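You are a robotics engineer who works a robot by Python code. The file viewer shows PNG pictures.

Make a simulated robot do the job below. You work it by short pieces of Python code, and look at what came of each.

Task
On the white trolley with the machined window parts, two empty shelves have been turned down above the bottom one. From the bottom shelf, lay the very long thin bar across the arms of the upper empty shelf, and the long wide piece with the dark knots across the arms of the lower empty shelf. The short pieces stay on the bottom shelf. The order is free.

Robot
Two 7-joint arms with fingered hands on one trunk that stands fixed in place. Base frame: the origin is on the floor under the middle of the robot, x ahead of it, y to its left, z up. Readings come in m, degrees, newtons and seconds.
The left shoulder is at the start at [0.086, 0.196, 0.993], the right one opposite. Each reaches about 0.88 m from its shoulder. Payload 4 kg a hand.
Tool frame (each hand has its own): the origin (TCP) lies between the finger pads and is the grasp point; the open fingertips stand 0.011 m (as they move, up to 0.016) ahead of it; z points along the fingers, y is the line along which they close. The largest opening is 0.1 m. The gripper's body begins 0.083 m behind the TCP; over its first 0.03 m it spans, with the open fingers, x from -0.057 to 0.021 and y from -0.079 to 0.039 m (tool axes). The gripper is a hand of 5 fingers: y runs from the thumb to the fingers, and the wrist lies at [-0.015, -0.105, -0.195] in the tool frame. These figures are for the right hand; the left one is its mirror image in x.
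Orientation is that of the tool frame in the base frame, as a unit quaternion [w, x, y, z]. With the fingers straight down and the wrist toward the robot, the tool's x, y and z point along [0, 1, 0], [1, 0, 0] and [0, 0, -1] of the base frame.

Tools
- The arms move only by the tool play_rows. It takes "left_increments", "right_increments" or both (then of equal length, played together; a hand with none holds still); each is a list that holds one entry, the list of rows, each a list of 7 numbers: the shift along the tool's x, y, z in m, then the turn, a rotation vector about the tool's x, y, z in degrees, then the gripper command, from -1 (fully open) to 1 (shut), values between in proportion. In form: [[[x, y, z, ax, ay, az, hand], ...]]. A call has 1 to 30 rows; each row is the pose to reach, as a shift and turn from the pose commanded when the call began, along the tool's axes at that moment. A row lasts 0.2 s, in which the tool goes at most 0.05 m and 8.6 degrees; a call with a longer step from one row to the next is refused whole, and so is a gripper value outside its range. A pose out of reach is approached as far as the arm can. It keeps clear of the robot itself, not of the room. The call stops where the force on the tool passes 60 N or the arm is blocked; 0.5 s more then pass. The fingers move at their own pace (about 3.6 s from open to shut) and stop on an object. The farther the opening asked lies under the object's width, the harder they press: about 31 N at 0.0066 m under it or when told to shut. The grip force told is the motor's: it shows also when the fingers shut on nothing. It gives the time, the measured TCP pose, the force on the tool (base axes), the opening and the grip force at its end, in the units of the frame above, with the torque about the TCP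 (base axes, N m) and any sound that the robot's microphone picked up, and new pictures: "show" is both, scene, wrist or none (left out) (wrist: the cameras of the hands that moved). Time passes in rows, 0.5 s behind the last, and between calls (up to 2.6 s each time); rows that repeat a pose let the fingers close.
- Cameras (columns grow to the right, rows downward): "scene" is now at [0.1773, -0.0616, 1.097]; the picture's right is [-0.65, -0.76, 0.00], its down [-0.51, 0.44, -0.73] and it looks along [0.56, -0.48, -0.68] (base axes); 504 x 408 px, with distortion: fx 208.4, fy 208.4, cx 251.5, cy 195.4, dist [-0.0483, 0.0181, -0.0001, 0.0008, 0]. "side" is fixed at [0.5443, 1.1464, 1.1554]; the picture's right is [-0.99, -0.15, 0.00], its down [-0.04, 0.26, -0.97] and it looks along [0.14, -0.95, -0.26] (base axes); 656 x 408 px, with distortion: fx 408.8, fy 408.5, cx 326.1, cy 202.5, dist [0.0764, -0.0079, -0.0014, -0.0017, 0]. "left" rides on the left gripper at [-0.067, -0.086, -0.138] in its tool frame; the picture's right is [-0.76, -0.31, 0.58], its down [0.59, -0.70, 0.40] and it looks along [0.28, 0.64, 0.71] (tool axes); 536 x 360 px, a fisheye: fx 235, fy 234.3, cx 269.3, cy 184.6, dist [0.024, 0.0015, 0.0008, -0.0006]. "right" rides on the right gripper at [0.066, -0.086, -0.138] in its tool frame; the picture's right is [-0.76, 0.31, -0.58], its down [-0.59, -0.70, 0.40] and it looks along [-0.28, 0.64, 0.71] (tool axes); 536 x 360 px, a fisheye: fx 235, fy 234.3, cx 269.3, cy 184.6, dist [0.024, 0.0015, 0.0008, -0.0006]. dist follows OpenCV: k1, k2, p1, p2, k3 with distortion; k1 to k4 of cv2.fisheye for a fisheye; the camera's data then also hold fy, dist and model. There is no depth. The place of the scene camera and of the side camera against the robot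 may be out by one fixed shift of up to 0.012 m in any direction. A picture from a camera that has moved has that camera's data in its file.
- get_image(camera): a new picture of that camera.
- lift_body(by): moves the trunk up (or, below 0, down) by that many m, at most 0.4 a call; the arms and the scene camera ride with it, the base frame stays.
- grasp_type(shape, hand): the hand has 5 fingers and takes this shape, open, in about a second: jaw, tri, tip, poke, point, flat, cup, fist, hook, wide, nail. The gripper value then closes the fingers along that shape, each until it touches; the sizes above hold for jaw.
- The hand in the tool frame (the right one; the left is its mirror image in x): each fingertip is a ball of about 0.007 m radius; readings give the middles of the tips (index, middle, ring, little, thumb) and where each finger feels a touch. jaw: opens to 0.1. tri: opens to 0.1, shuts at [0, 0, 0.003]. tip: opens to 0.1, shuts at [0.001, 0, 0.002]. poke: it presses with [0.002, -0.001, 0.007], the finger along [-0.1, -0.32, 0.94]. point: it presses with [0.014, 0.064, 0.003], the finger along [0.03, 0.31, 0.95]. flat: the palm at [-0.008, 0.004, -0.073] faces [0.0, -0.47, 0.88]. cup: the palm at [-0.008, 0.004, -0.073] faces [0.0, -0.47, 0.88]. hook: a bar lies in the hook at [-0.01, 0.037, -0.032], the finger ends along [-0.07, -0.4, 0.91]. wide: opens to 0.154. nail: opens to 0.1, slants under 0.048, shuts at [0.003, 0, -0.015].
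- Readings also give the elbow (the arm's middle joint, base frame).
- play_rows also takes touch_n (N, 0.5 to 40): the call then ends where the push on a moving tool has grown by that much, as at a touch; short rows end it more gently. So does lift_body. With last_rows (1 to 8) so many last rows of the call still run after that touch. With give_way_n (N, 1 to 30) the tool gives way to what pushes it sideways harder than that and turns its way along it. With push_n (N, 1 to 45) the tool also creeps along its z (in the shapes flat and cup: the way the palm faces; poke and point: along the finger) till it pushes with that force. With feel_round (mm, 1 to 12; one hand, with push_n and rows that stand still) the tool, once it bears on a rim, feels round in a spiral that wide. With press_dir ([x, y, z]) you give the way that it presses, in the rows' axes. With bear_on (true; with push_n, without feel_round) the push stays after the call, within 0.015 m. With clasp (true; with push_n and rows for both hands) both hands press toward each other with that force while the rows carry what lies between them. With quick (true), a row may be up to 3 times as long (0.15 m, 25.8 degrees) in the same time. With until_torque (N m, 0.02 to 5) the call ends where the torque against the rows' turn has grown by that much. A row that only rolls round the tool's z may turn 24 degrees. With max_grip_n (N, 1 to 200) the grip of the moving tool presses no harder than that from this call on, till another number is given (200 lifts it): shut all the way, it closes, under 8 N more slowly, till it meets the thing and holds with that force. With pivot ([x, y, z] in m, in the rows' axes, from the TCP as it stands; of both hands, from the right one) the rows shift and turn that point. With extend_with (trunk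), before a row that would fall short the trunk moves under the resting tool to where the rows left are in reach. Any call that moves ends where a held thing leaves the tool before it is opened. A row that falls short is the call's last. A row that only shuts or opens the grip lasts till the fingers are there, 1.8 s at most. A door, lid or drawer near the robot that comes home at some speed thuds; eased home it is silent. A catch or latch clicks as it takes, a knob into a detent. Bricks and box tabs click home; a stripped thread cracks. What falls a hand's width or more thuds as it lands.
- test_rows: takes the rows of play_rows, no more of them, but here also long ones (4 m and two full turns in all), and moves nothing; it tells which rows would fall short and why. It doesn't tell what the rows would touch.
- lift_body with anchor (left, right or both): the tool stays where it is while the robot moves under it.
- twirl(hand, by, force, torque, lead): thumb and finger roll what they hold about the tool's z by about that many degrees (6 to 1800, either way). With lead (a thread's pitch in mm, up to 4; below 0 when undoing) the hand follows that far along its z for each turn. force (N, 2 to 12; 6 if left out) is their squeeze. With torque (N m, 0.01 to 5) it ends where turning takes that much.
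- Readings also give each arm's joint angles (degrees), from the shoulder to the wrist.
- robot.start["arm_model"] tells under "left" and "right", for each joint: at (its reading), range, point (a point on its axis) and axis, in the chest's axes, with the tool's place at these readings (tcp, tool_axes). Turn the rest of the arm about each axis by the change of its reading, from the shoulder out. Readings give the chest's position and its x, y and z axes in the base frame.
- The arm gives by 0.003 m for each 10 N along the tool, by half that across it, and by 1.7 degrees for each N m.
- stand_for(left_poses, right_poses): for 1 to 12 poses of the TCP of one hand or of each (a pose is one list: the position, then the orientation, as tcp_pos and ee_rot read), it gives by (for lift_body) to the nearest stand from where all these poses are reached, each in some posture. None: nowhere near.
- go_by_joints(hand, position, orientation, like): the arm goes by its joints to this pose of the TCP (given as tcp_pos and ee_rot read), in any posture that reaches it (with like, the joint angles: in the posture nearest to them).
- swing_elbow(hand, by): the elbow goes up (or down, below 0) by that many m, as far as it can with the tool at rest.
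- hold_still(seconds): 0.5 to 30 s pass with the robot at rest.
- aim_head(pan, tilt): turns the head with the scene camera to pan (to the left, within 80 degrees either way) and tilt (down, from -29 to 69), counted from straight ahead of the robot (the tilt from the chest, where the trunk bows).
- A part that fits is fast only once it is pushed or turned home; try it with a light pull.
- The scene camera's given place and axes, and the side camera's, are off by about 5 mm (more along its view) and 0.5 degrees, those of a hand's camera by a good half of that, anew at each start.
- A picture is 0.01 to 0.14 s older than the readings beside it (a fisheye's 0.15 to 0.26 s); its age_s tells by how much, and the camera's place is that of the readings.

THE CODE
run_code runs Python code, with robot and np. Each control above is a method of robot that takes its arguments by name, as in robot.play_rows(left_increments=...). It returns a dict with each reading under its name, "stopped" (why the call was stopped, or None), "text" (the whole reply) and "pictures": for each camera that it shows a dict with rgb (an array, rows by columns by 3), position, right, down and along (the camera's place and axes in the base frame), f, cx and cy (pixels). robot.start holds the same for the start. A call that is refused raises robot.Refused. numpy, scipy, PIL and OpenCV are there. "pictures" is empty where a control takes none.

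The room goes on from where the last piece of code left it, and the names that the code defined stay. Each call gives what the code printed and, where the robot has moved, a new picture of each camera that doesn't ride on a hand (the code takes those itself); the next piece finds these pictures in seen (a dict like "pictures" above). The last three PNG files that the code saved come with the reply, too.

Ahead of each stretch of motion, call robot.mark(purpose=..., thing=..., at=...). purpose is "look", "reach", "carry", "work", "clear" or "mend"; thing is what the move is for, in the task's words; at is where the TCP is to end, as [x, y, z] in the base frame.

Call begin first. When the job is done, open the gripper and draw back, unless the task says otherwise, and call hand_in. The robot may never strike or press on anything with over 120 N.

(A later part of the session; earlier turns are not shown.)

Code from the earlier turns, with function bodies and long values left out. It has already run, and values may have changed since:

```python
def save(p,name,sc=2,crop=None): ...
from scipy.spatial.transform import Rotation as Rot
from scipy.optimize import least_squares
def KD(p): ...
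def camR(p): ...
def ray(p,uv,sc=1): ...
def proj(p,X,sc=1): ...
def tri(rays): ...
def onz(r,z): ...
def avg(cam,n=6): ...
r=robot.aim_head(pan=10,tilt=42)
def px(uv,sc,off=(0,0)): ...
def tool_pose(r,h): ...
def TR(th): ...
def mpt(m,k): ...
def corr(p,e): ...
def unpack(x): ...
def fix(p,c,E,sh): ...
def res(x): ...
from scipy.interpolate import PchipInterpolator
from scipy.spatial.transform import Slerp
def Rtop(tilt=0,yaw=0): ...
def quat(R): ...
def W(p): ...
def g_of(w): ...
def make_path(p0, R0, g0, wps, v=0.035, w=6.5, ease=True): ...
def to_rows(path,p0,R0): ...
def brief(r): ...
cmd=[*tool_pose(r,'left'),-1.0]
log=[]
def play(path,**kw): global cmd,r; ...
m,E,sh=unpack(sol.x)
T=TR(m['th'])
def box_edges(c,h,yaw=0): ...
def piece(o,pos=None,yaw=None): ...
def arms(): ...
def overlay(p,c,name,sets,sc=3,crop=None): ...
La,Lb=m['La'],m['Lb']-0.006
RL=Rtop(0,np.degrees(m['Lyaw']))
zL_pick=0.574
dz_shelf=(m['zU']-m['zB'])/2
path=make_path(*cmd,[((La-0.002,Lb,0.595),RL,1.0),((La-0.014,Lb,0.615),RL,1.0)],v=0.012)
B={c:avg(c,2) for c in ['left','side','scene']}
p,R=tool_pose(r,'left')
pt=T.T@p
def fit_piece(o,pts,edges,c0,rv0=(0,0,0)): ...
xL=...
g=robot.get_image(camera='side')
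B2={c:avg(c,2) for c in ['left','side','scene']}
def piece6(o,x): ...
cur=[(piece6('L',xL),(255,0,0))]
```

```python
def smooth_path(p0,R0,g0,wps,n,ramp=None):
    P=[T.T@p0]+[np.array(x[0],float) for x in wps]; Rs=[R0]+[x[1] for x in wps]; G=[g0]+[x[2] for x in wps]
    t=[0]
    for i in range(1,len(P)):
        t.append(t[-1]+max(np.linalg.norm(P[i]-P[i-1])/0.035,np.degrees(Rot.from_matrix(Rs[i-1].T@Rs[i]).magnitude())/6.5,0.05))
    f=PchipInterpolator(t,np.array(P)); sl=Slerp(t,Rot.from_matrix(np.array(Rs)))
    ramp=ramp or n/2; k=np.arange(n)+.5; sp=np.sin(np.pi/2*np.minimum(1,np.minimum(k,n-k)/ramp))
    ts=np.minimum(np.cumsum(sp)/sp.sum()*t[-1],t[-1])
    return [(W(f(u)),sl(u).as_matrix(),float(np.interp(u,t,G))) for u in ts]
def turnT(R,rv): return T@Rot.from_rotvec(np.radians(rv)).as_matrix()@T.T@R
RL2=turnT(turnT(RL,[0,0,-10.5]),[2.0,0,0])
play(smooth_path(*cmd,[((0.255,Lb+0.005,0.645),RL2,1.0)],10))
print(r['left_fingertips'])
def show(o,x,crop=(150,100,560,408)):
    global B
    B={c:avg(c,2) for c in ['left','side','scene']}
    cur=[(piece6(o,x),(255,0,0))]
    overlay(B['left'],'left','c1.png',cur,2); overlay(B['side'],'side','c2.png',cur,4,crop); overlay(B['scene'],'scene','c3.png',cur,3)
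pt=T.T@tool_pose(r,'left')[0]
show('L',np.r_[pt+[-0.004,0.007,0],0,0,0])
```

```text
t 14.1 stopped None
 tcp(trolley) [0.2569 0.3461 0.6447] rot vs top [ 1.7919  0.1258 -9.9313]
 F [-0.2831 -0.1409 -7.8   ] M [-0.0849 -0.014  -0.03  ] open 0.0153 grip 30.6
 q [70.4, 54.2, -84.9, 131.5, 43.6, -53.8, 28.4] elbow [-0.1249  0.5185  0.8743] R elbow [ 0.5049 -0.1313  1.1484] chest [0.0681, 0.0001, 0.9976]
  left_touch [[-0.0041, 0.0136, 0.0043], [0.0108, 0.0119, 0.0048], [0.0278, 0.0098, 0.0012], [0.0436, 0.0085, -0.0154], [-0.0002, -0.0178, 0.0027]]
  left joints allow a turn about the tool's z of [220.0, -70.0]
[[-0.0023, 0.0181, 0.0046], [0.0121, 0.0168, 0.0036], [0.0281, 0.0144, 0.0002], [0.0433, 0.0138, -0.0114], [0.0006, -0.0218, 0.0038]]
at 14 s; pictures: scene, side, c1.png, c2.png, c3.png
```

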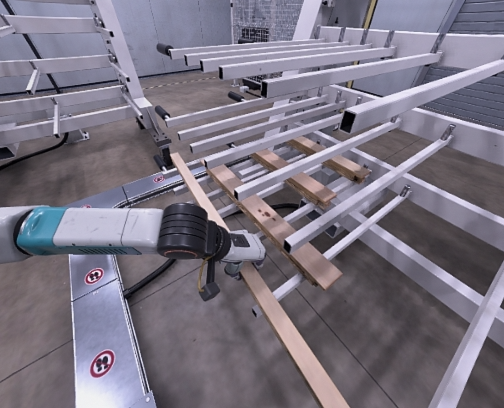

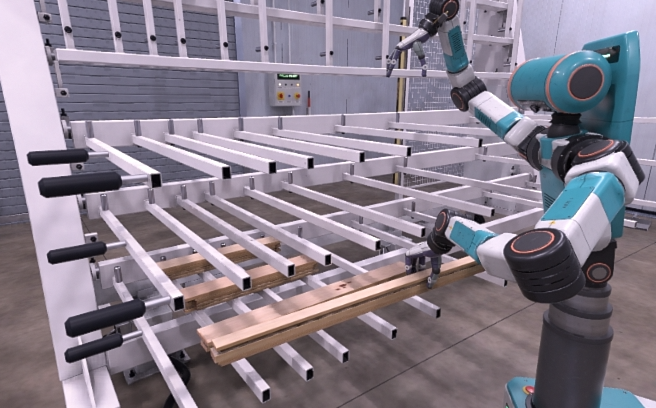

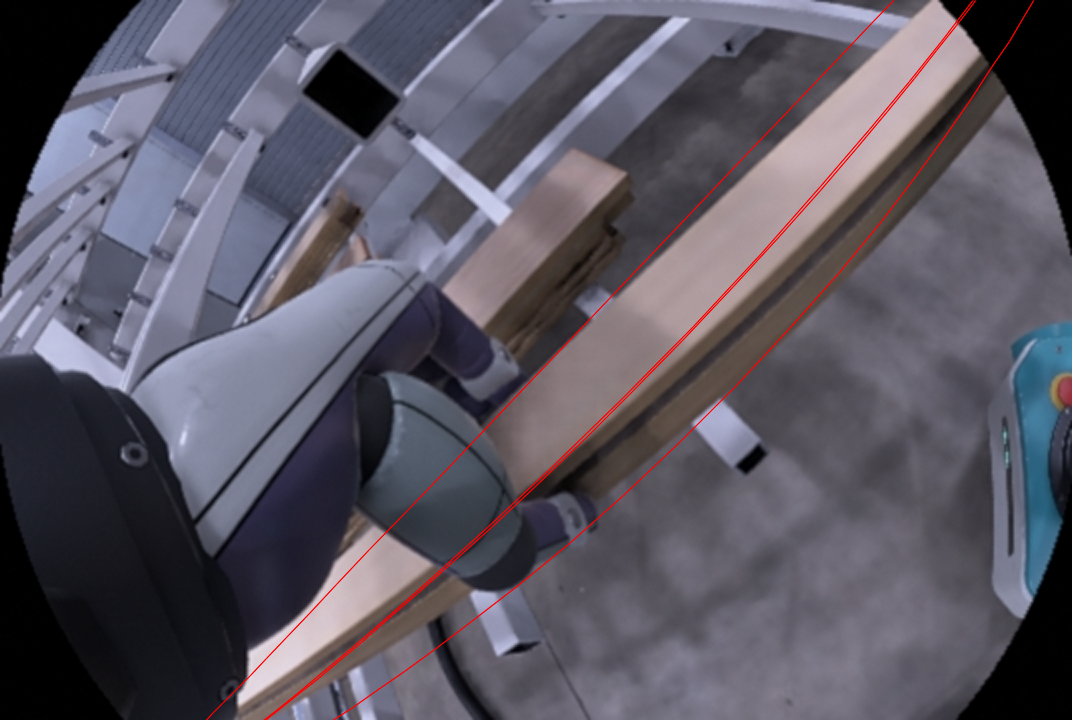

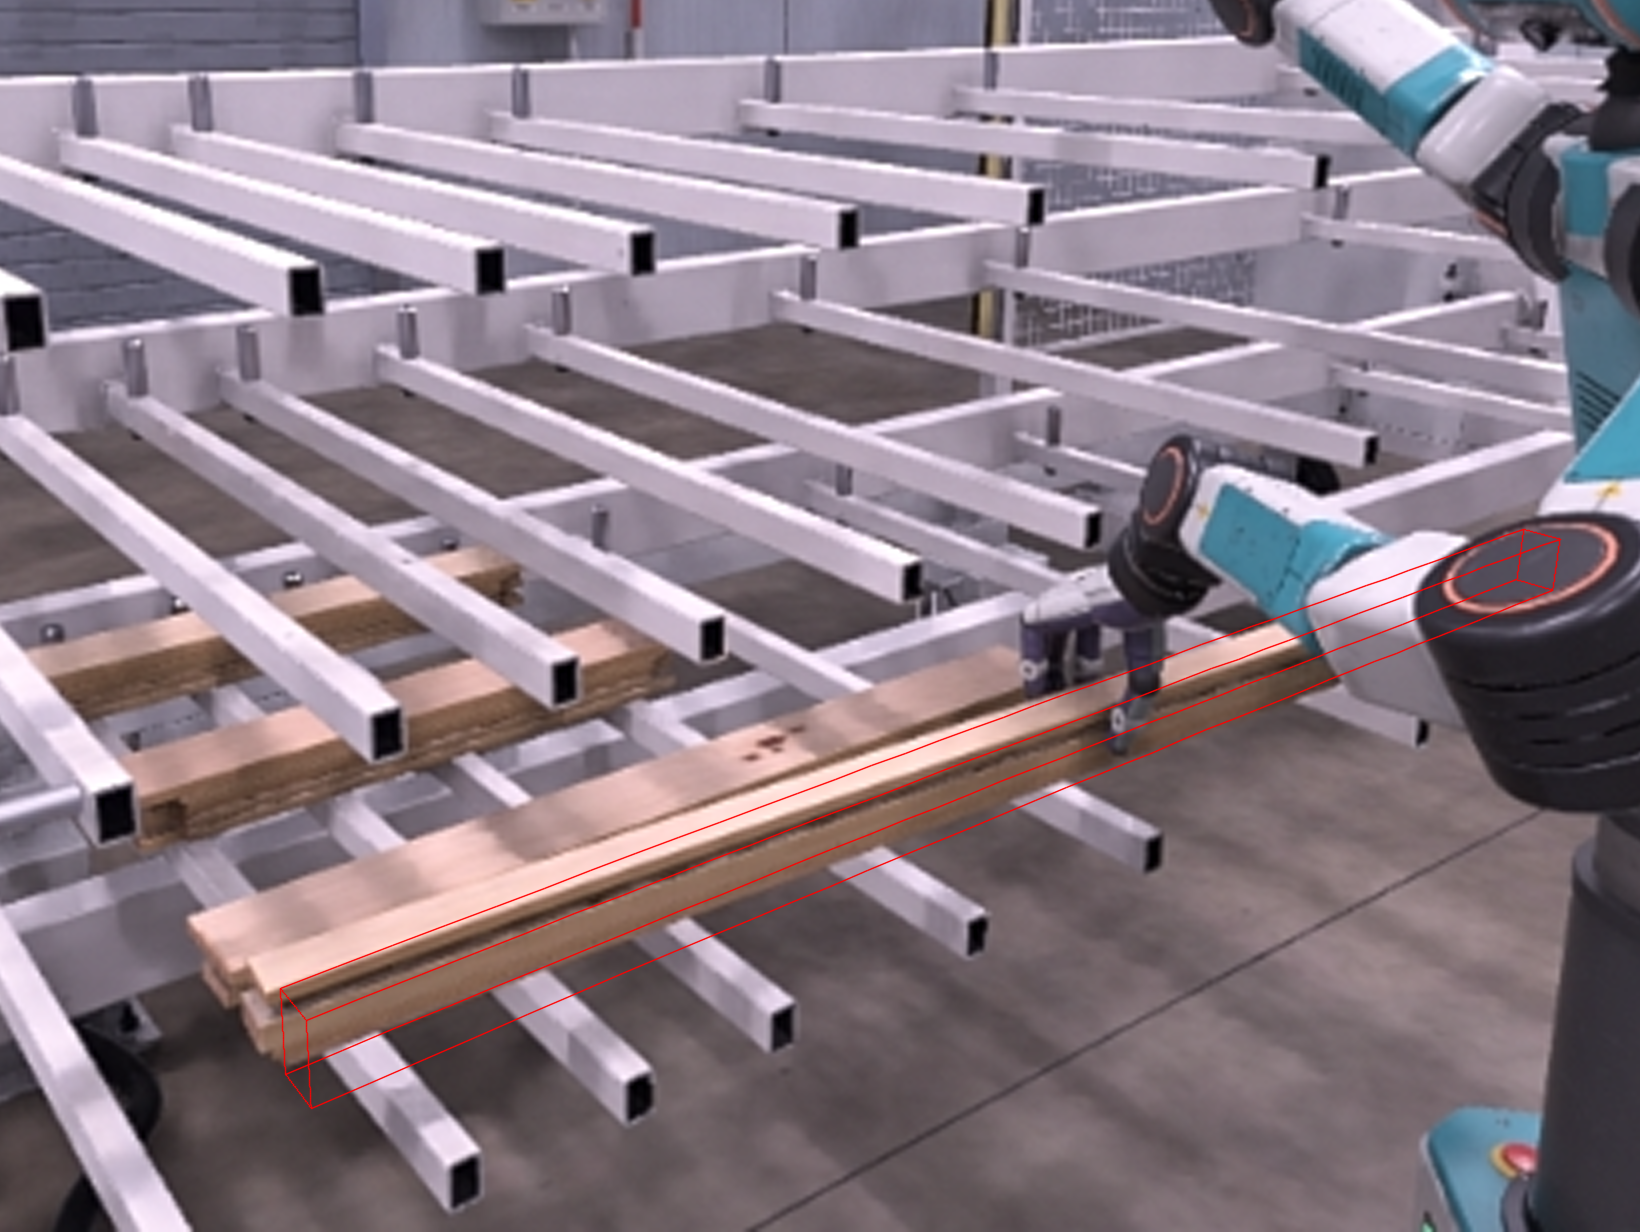

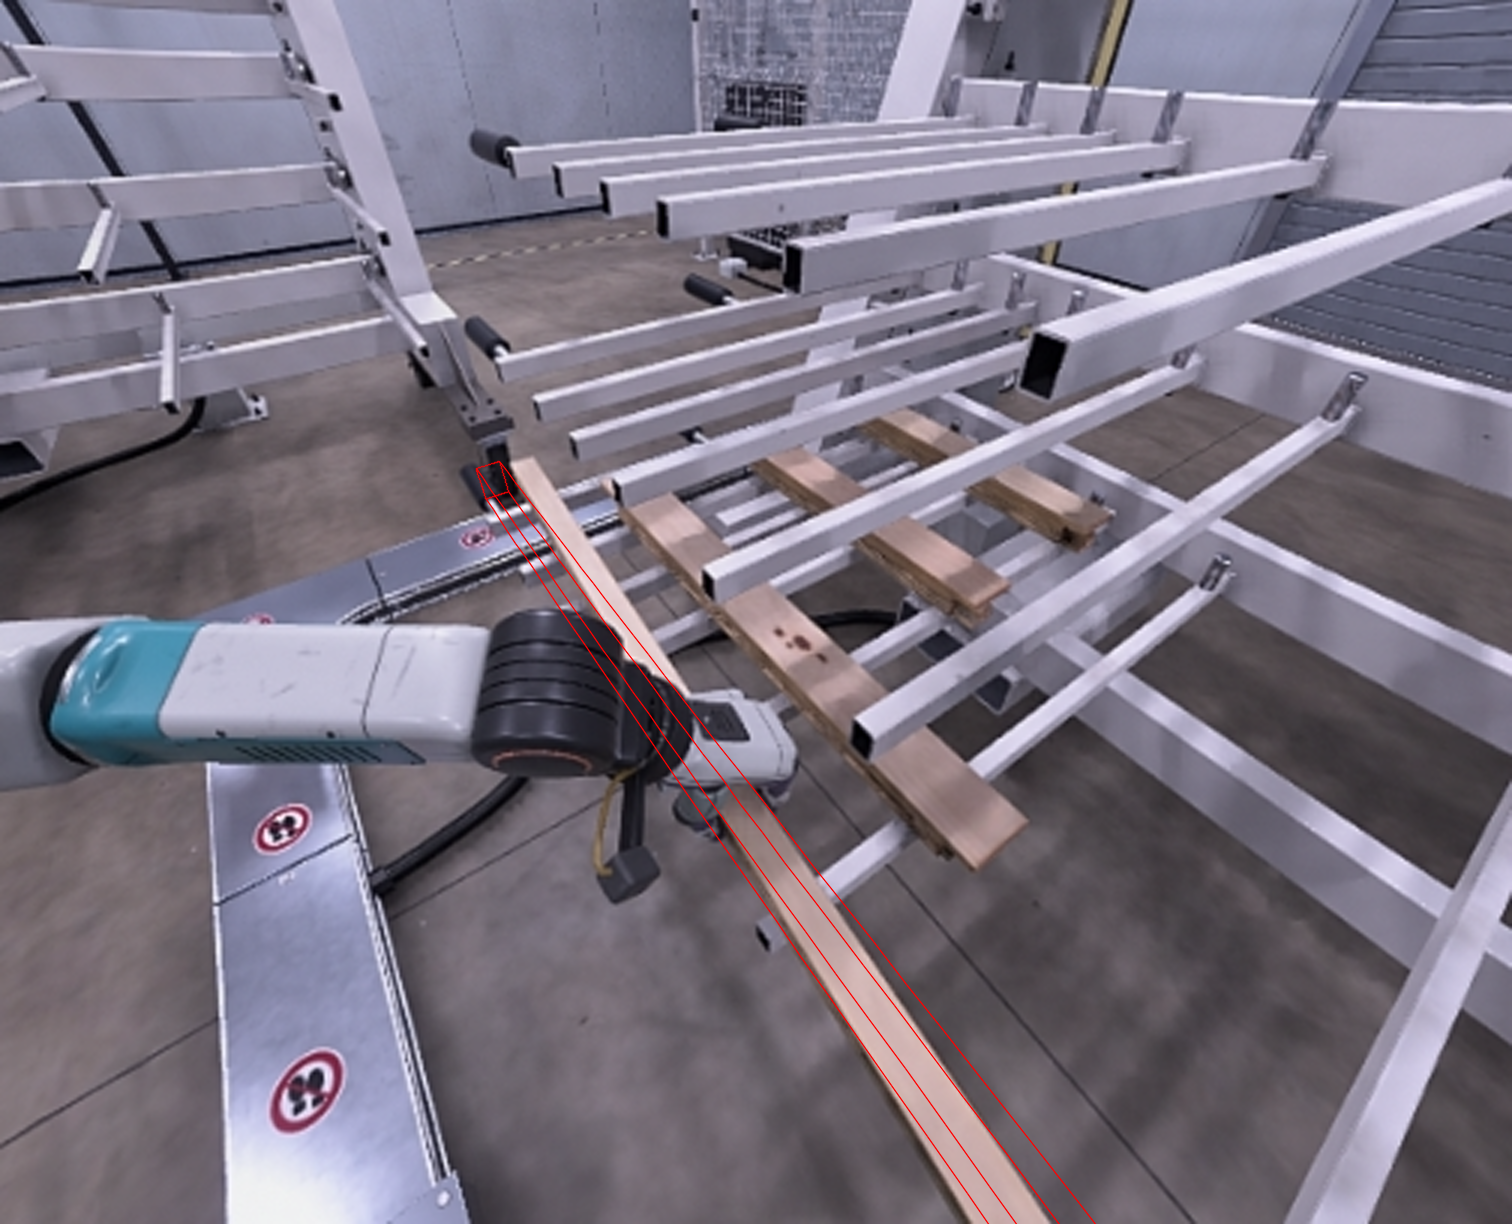

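```python
xL=fit_piece('L',[(B['side'],'side','fl',px((246,963),4,(150,100))),(B['side'],'side','nl',px((269,991),4,(150,100))),
 (B['scene'],'scene','nl',px((511,462),3)),(B['scene'],'scene','fl',px((533,457),3))],
 [(B['scene'],'scene','f',px((1055,1222),3)),(B['scene'],'scene','n',px((975,1222),3)),(B['side'],'side','f',px((1270,625),4,(150,100)))],pt)
RL3=turnT(RL2,[0,0,3.0])
play(smooth_path(*cmd,[((0.222,Lb+0.008,0.66),RL3,1.0)],6))
print(r['left_fingertips'])
pt=T.T@tool_pose(r,'left')[0]
show('L',np.r_[pt+[-0.004,0.007,0],0,0,0])
```

```text
centre [0.2548 0.3549 0.6458] rot [-0.9536  1.2153 -4.1931] res [ 0.4 -0.4 -0.5  0.2 -0.3  0.3  0.1  0.1 -0.4  0.4  0.1  0.2]
t 16.0 stopped None
 tcp(trolley) [0.223  0.3496 0.6594] rot vs top [ 1.8521 -0.0242 -6.9232]
 F [-0.7782 -0.2108 -8.7   ] M [-0.0565  0.0284 -0.02  ] open 0.0153 grip 31.0
 q [69.1, 60.5, -83.6, 138.0, 41.6, -55.0, 31.9] elbow [-0.1617  0.5175  0.8856] R elbow [ 0.5049 -0.1313  1.1484] chest [0.068, 0.0002, 0.9976]
  left_touch [[-0.0041, 0.0127, 0.0041], [0.0106, 0.0118, 0.0034], [0.0284, 0.0114, 0.0009], [0.0438, 0.0102, -0.0153], [0.0001, -0.0183, 0.003]]
  left joints allow a turn about the tool's z of [230.0, -70.0]
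[[-0.0028, 0.0172, 0.004], [0.0108, 0.0168, 0.0039], [0.0283, 0.0161, 0.0004], [0.0433, 0.0138, -0.0114], [0.0003, -0.0236, 0.0028]]
at 16 s; pictures: scene, side, c1.png, c2.png, c3.png
```

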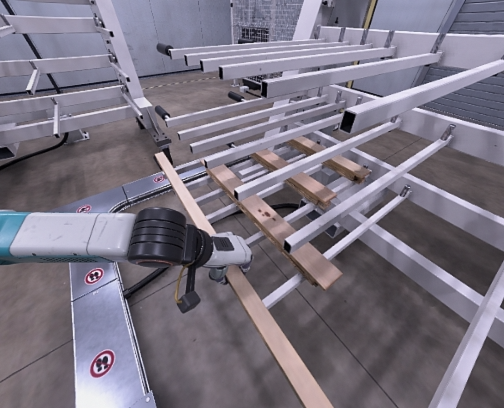

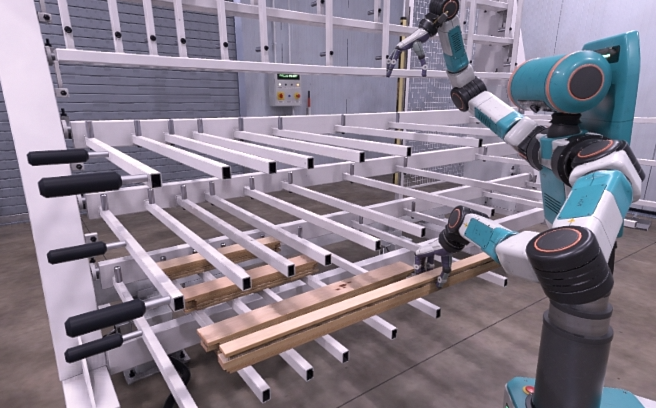

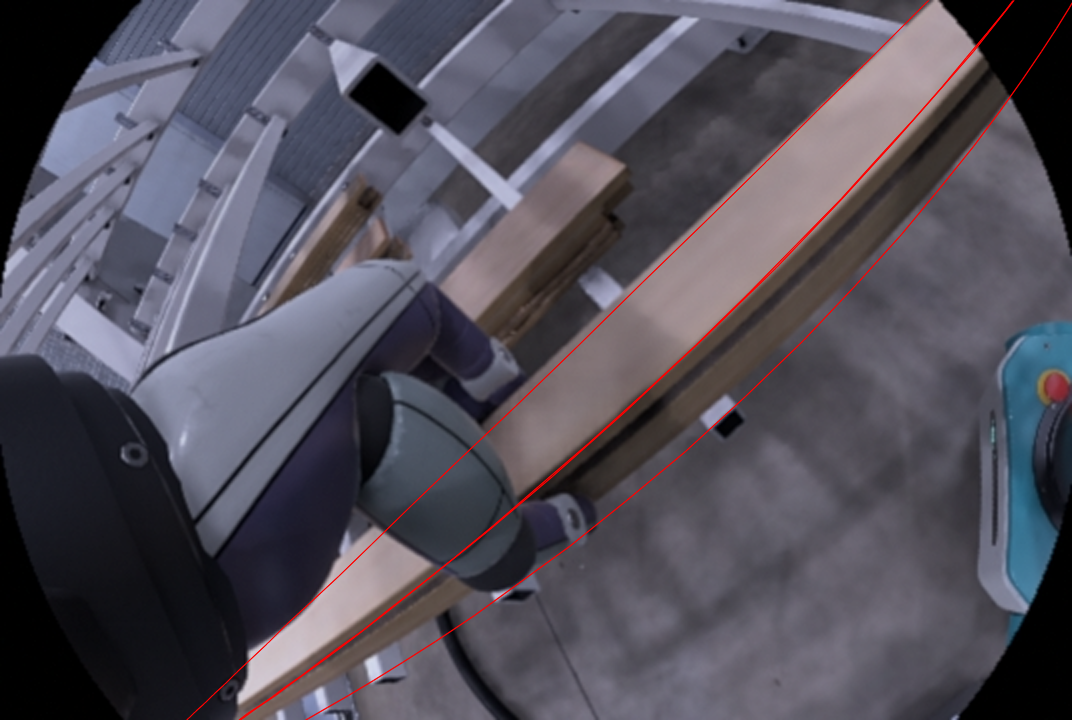

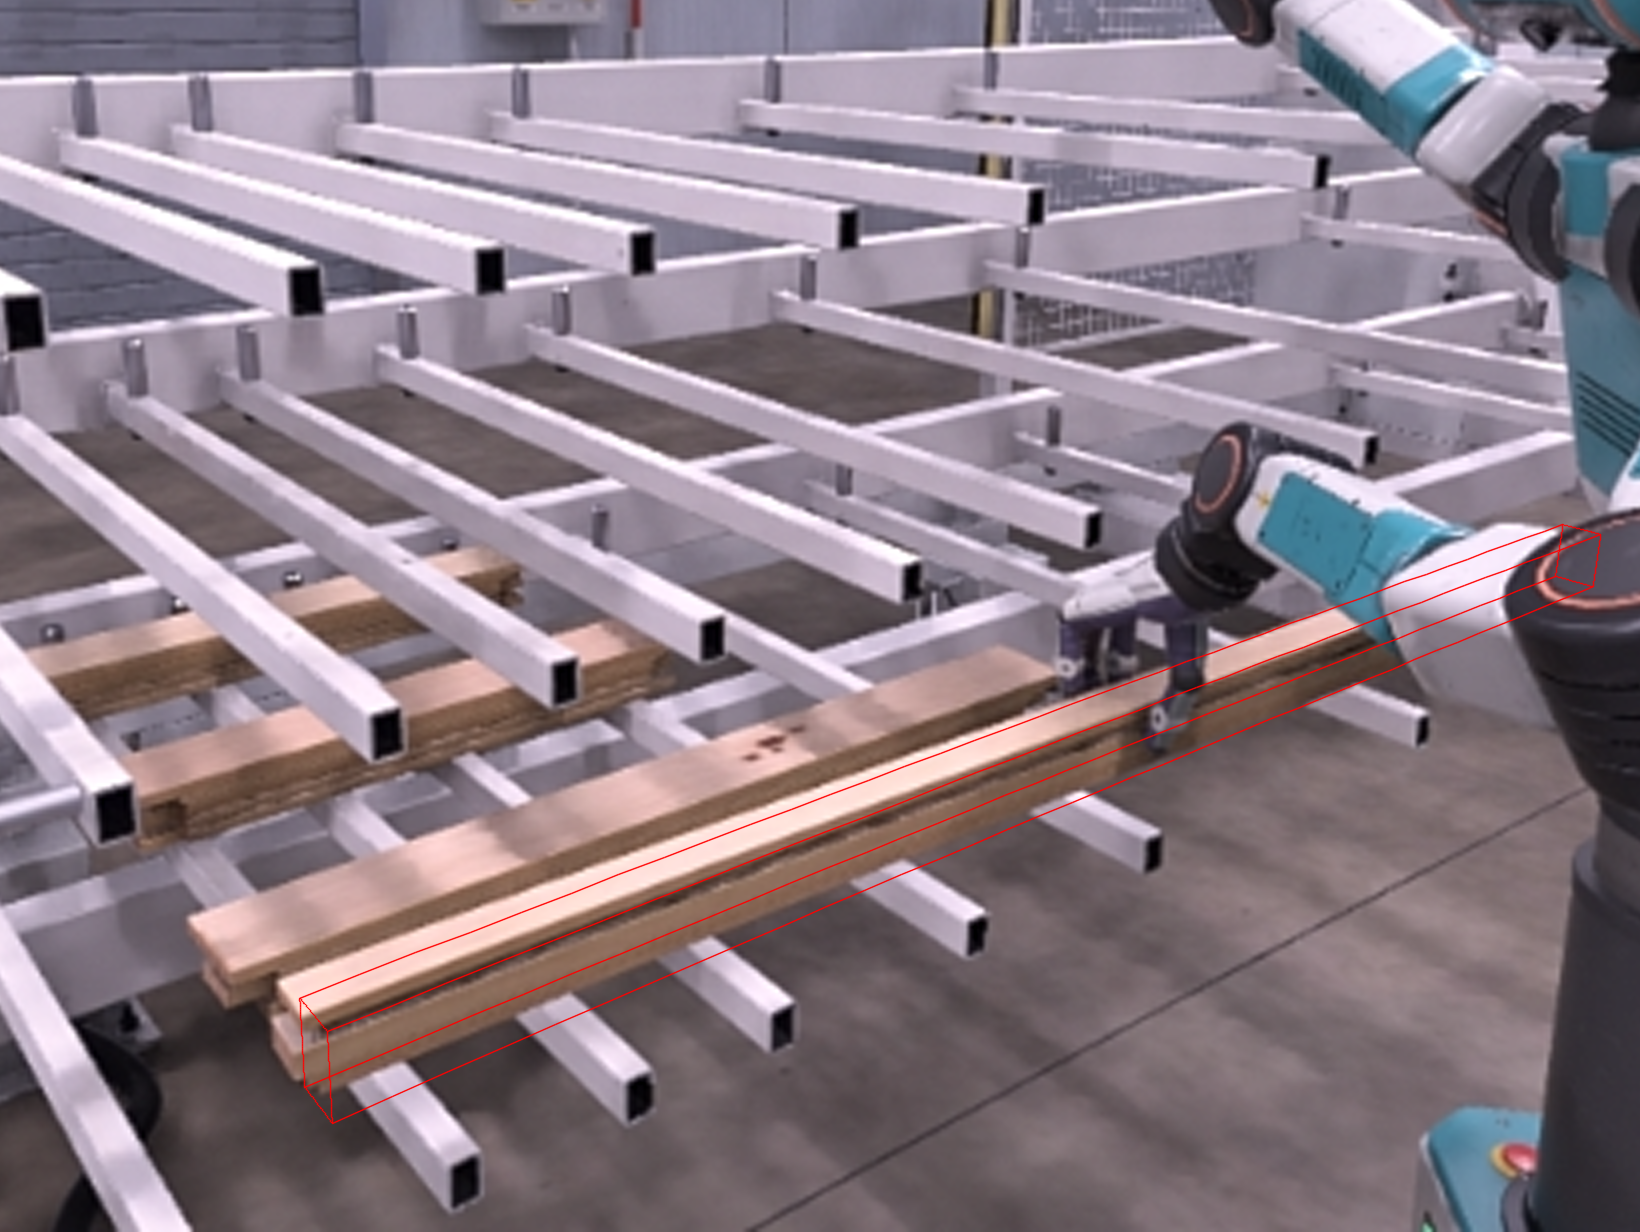

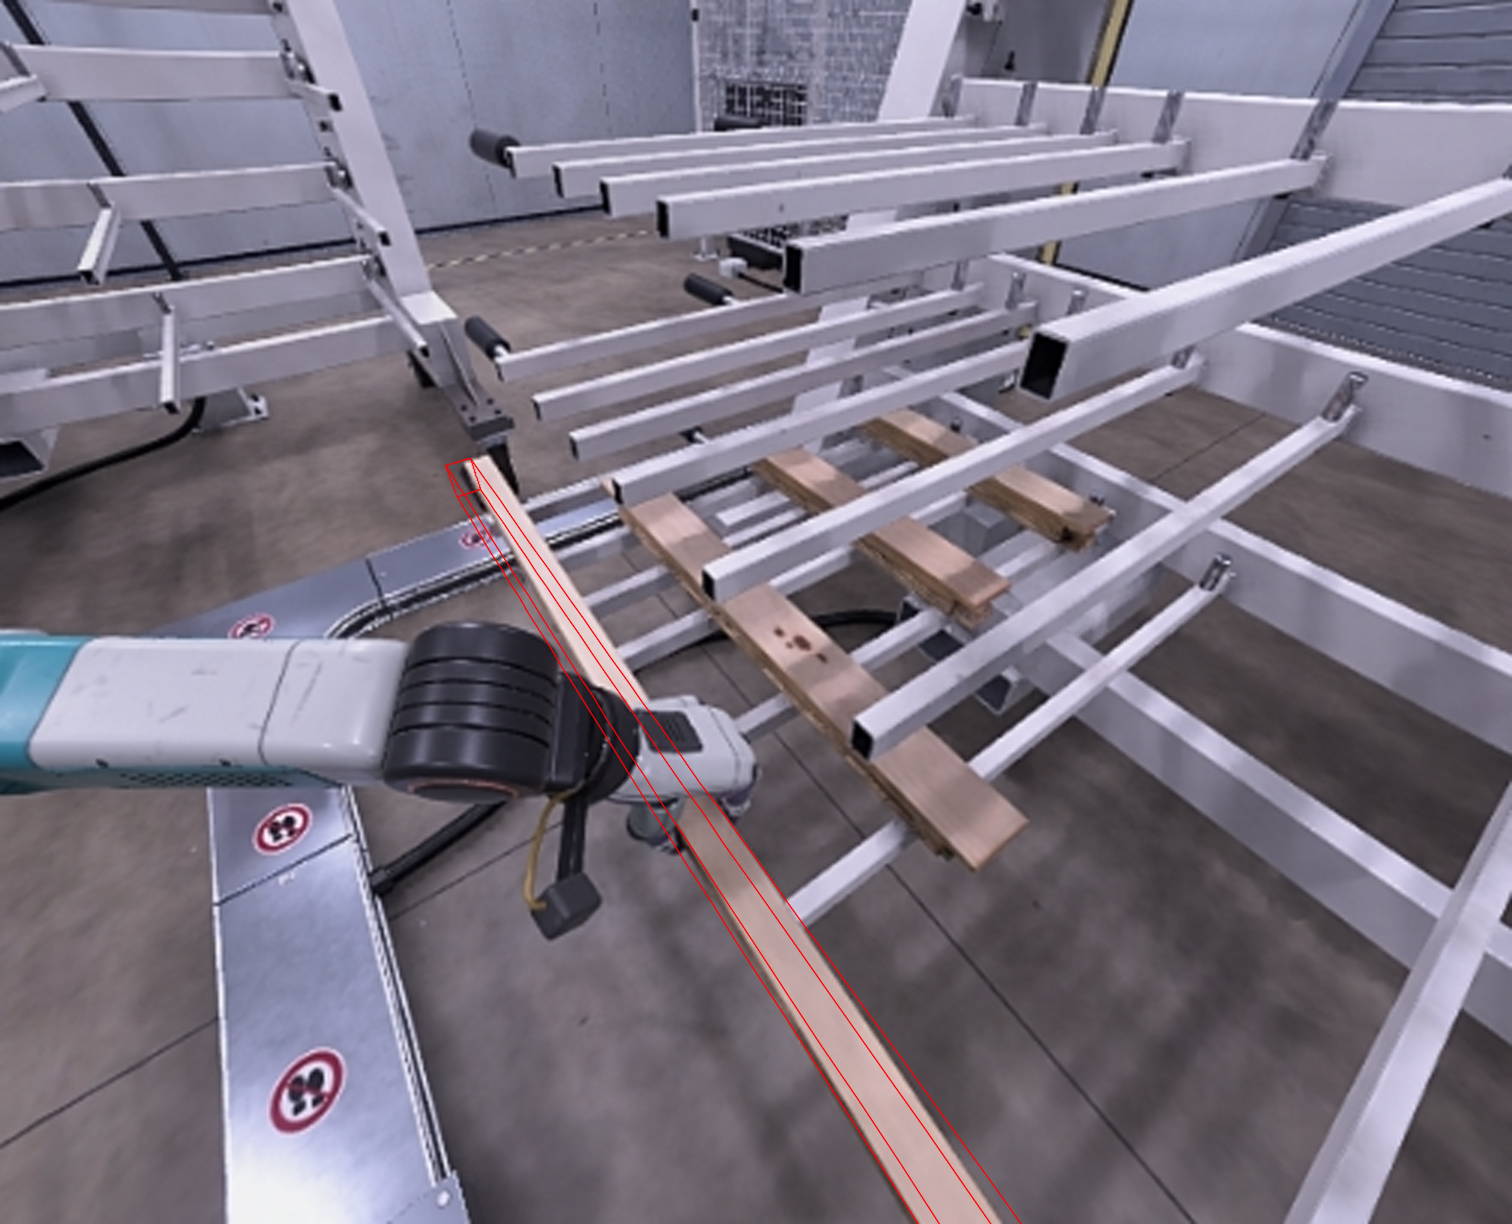

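```python
p_before,R_before=tool_pose(r,'left')
r=robot.lift_body(by=0.30); log.append(r); brief(r)
print(r['right_tcp_pos'],r['right_ee_rot'],r['right_joint angles'],r['chest axes'],r['trunk travel left (down, up)'])
cmd=[*tool_pose(r,'left'),1.0]
pt=T.T@tool_pose(r,'left')[0]
show('L',np.r_[pt+[-0.004,0.007,0],0,0,0],(150,30,600,330))
```

```text
t 20.2 stopped None
 tcp(trolley) [0.2233 0.3499 0.9591] rot vs top [ 2.0911  0.2497 -6.7772]
 F [-0.4243  0.0007 -7.4   ] M [-0.0637 -0.0352  0.02  ] open 0.0149 grip 31.3
 q [45.3, 53.4, -64.3, 127.0, 49.7, -59.9, 16.5] elbow [-0.184   0.4601  1.145 ] R elbow [ 0.4707 -0.1238  1.439 ] chest [0.0089, -0.0002, 1.2977]
  left_touch [[-0.0031, 0.0128, 0.0045], [0.0124, 0.0124, 0.004], [0.0298, 0.0105, 0.0012], [0.0429, 0.0102, -0.0152], [0.0019, -0.0187, 0.0029]]
[0.4935, -0.3001, 1.5125] [0.0, 0.707, 0.707, 0.001] [120.9, 44.7, -57.3, 75.7, 77.2, -114.9, 26.7] [[0.9997, 0.0001, -0.0233], [-0.0001, 1.0, -0.0001], [0.0233, 0.0001, 0.9997]] [-0.494, 0.253]
at 20 s; pictures: scene, side, c1.png, c2.png, c3.png
```

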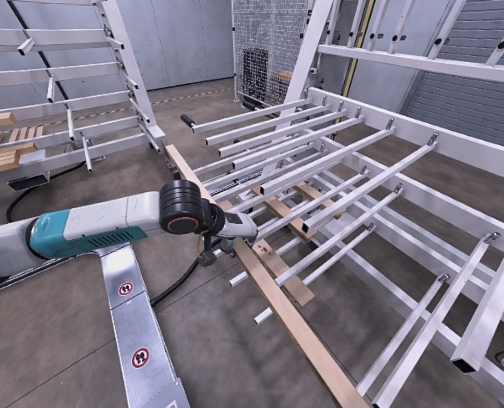

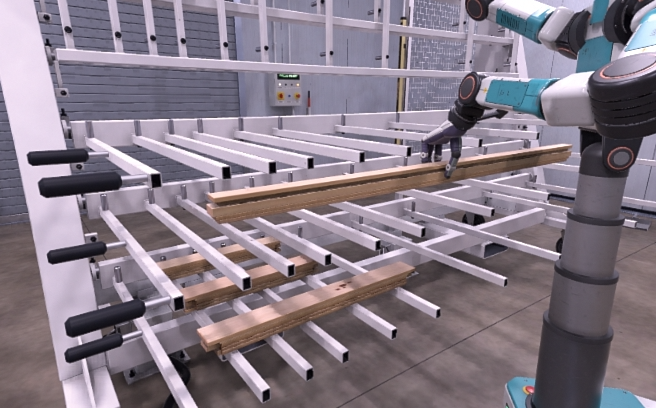

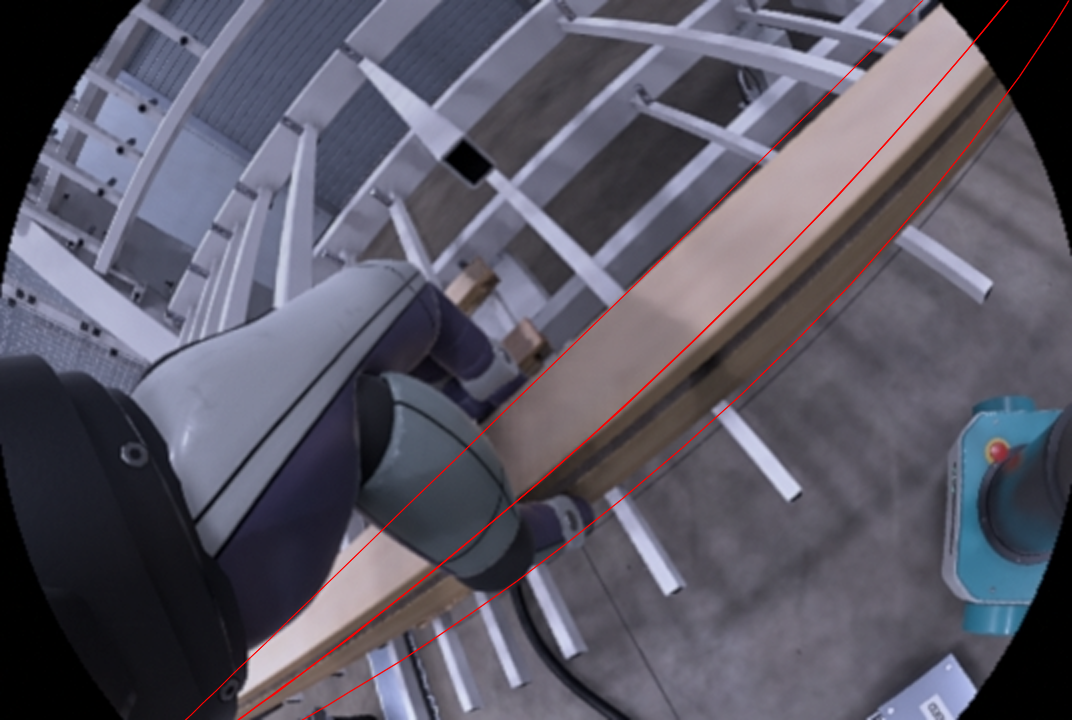

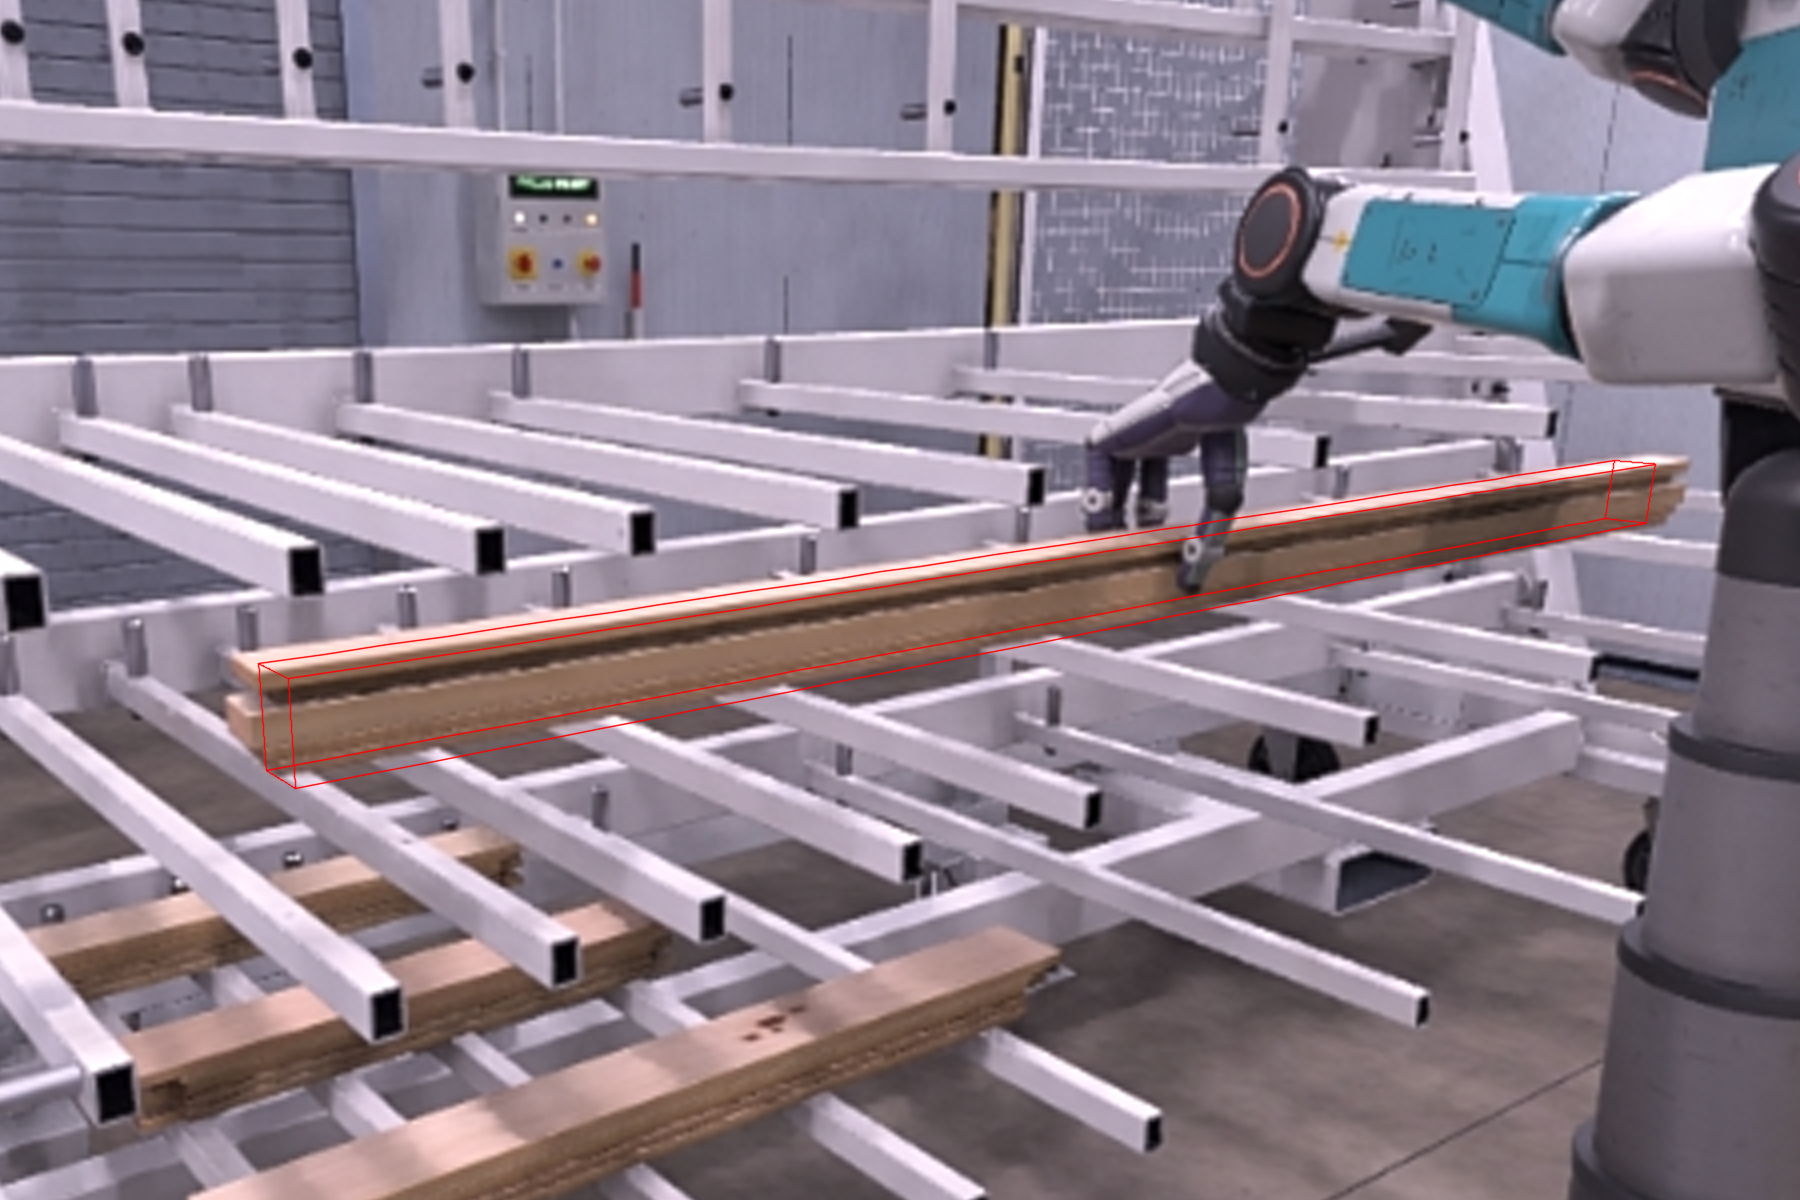

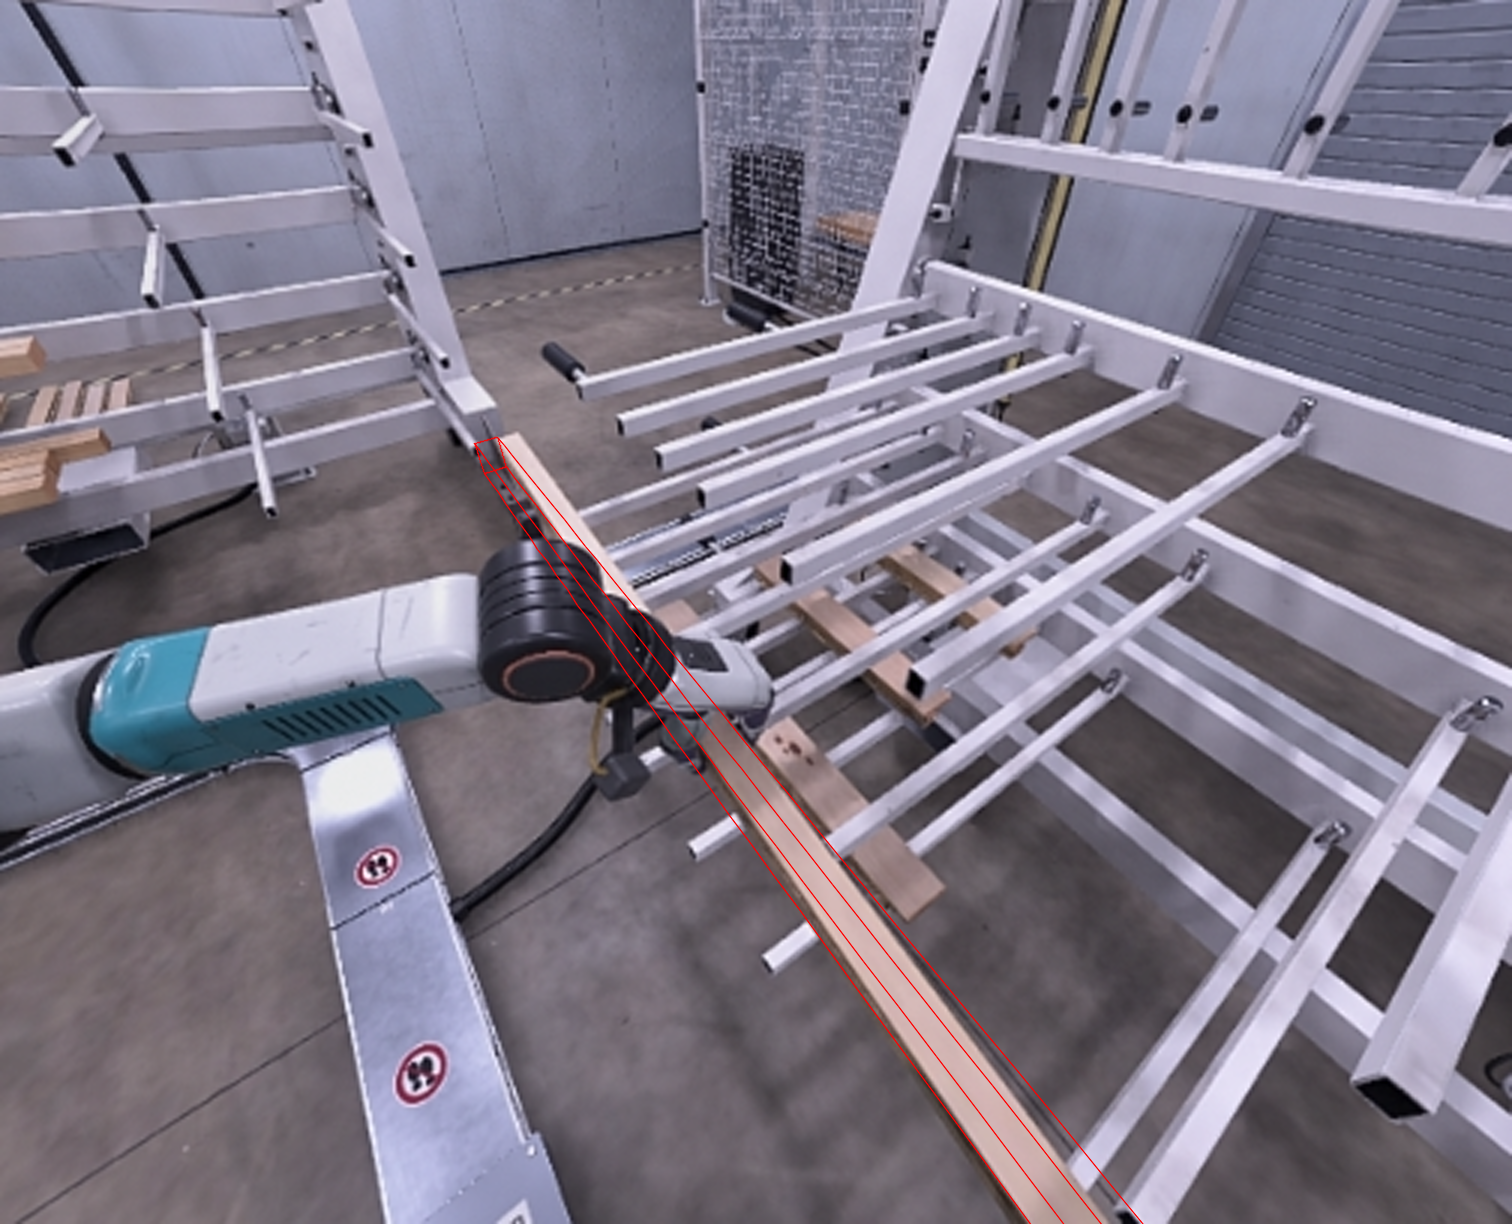

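```python
xL=fit_piece('L',[(B['side'],'side','fl',px((230,655),4,(150,30))),(B['side'],'side','nr',px((1690,461),4,(150,30))),
 (B['scene'],'scene','nl',px((497,438),3)),(B['scene'],'scene','fl',px((519,432),3))],
 [(B['scene'],'scene','f',px((1113,1222),3)),(B['scene'],'scene','n',px((1032,1222),3))],pt)
RL4=turnT(cmd[1],[-np.degrees(xL[3]),0,2.4])
path=smooth_path(*cmd,[((0.255,0.352,1.05),turnT(cmd[1],[0,0,1.2]),1.0),((0.35,0.355,1.085),RL4,1.0),((0.46,0.358,1.075),RL4,1.0),((0.50,0.36,1.052),RL4,1.0)],18,6)
t=robot.test_rows(left_increments=[to_rows(path,*cmd[:2])]); print(t['text'])
if 'every row is in reach' in t['text'] and abs(np.degrees(xL[3]))<2:
    robot.mark(purpose="carry",thing="the very long thin bar",at=W((0.50,0.36,1.028)).tolist())
    play(path)
    pt=T.T@tool_pose(r,'left')[0]
    show('L',np.r_[pt+[-0.003,0.008,0],0,0,0],(60,30,510,260))
```

```text
centre [0.2229 0.3585 0.9605] rot [-0.4349 -0.923  -2.7775] res [ 0.1 -0.  -0.4 -0.3  0.1 -0.   0.1 -0.1 -0.5  0.  -0.2]
every row is in reach
left fingertips at the last pose, as now bent (base frame): [[0.615, -0.114, 1.05], [0.627, -0.104, 1.051], [0.639, -0.092, 1.054], [0.648, -0.083, 1.067], [0.592, -0.081, 1.051]]
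t 25.0 stopped None
 tcp(trolley) [0.499  0.3589 1.0543] rot vs top [ 2.5138  0.0737 -4.7101]
 F [-0.2831 -0.1409 -7.5   ] M [-0.092  -0.0352  0.02  ] open 0.015 grip 30.9
 q [70.7, 10.6, -65.1, 75.6, 57.2, -67.5, 7.6] elbow [0.0852 0.4113 1.1895] R elbow [ 0.4711 -0.1235  1.44  ] chest [0.0088, -0.0005, 1.2977]
  left_touch [[-0.0025, 0.0127, 0.0038], [0.0109, 0.012, 0.0043], [0.0295, 0.011, 0.0008], [0.0435, 0.01, -0.0149], [0.002, -0.0177, 0.003]]
  left joints allow a turn about the tool's z of [60.0, -110.0]
at 25 s; pictures: scene, side, c1.png, c2.png, c3.png
```

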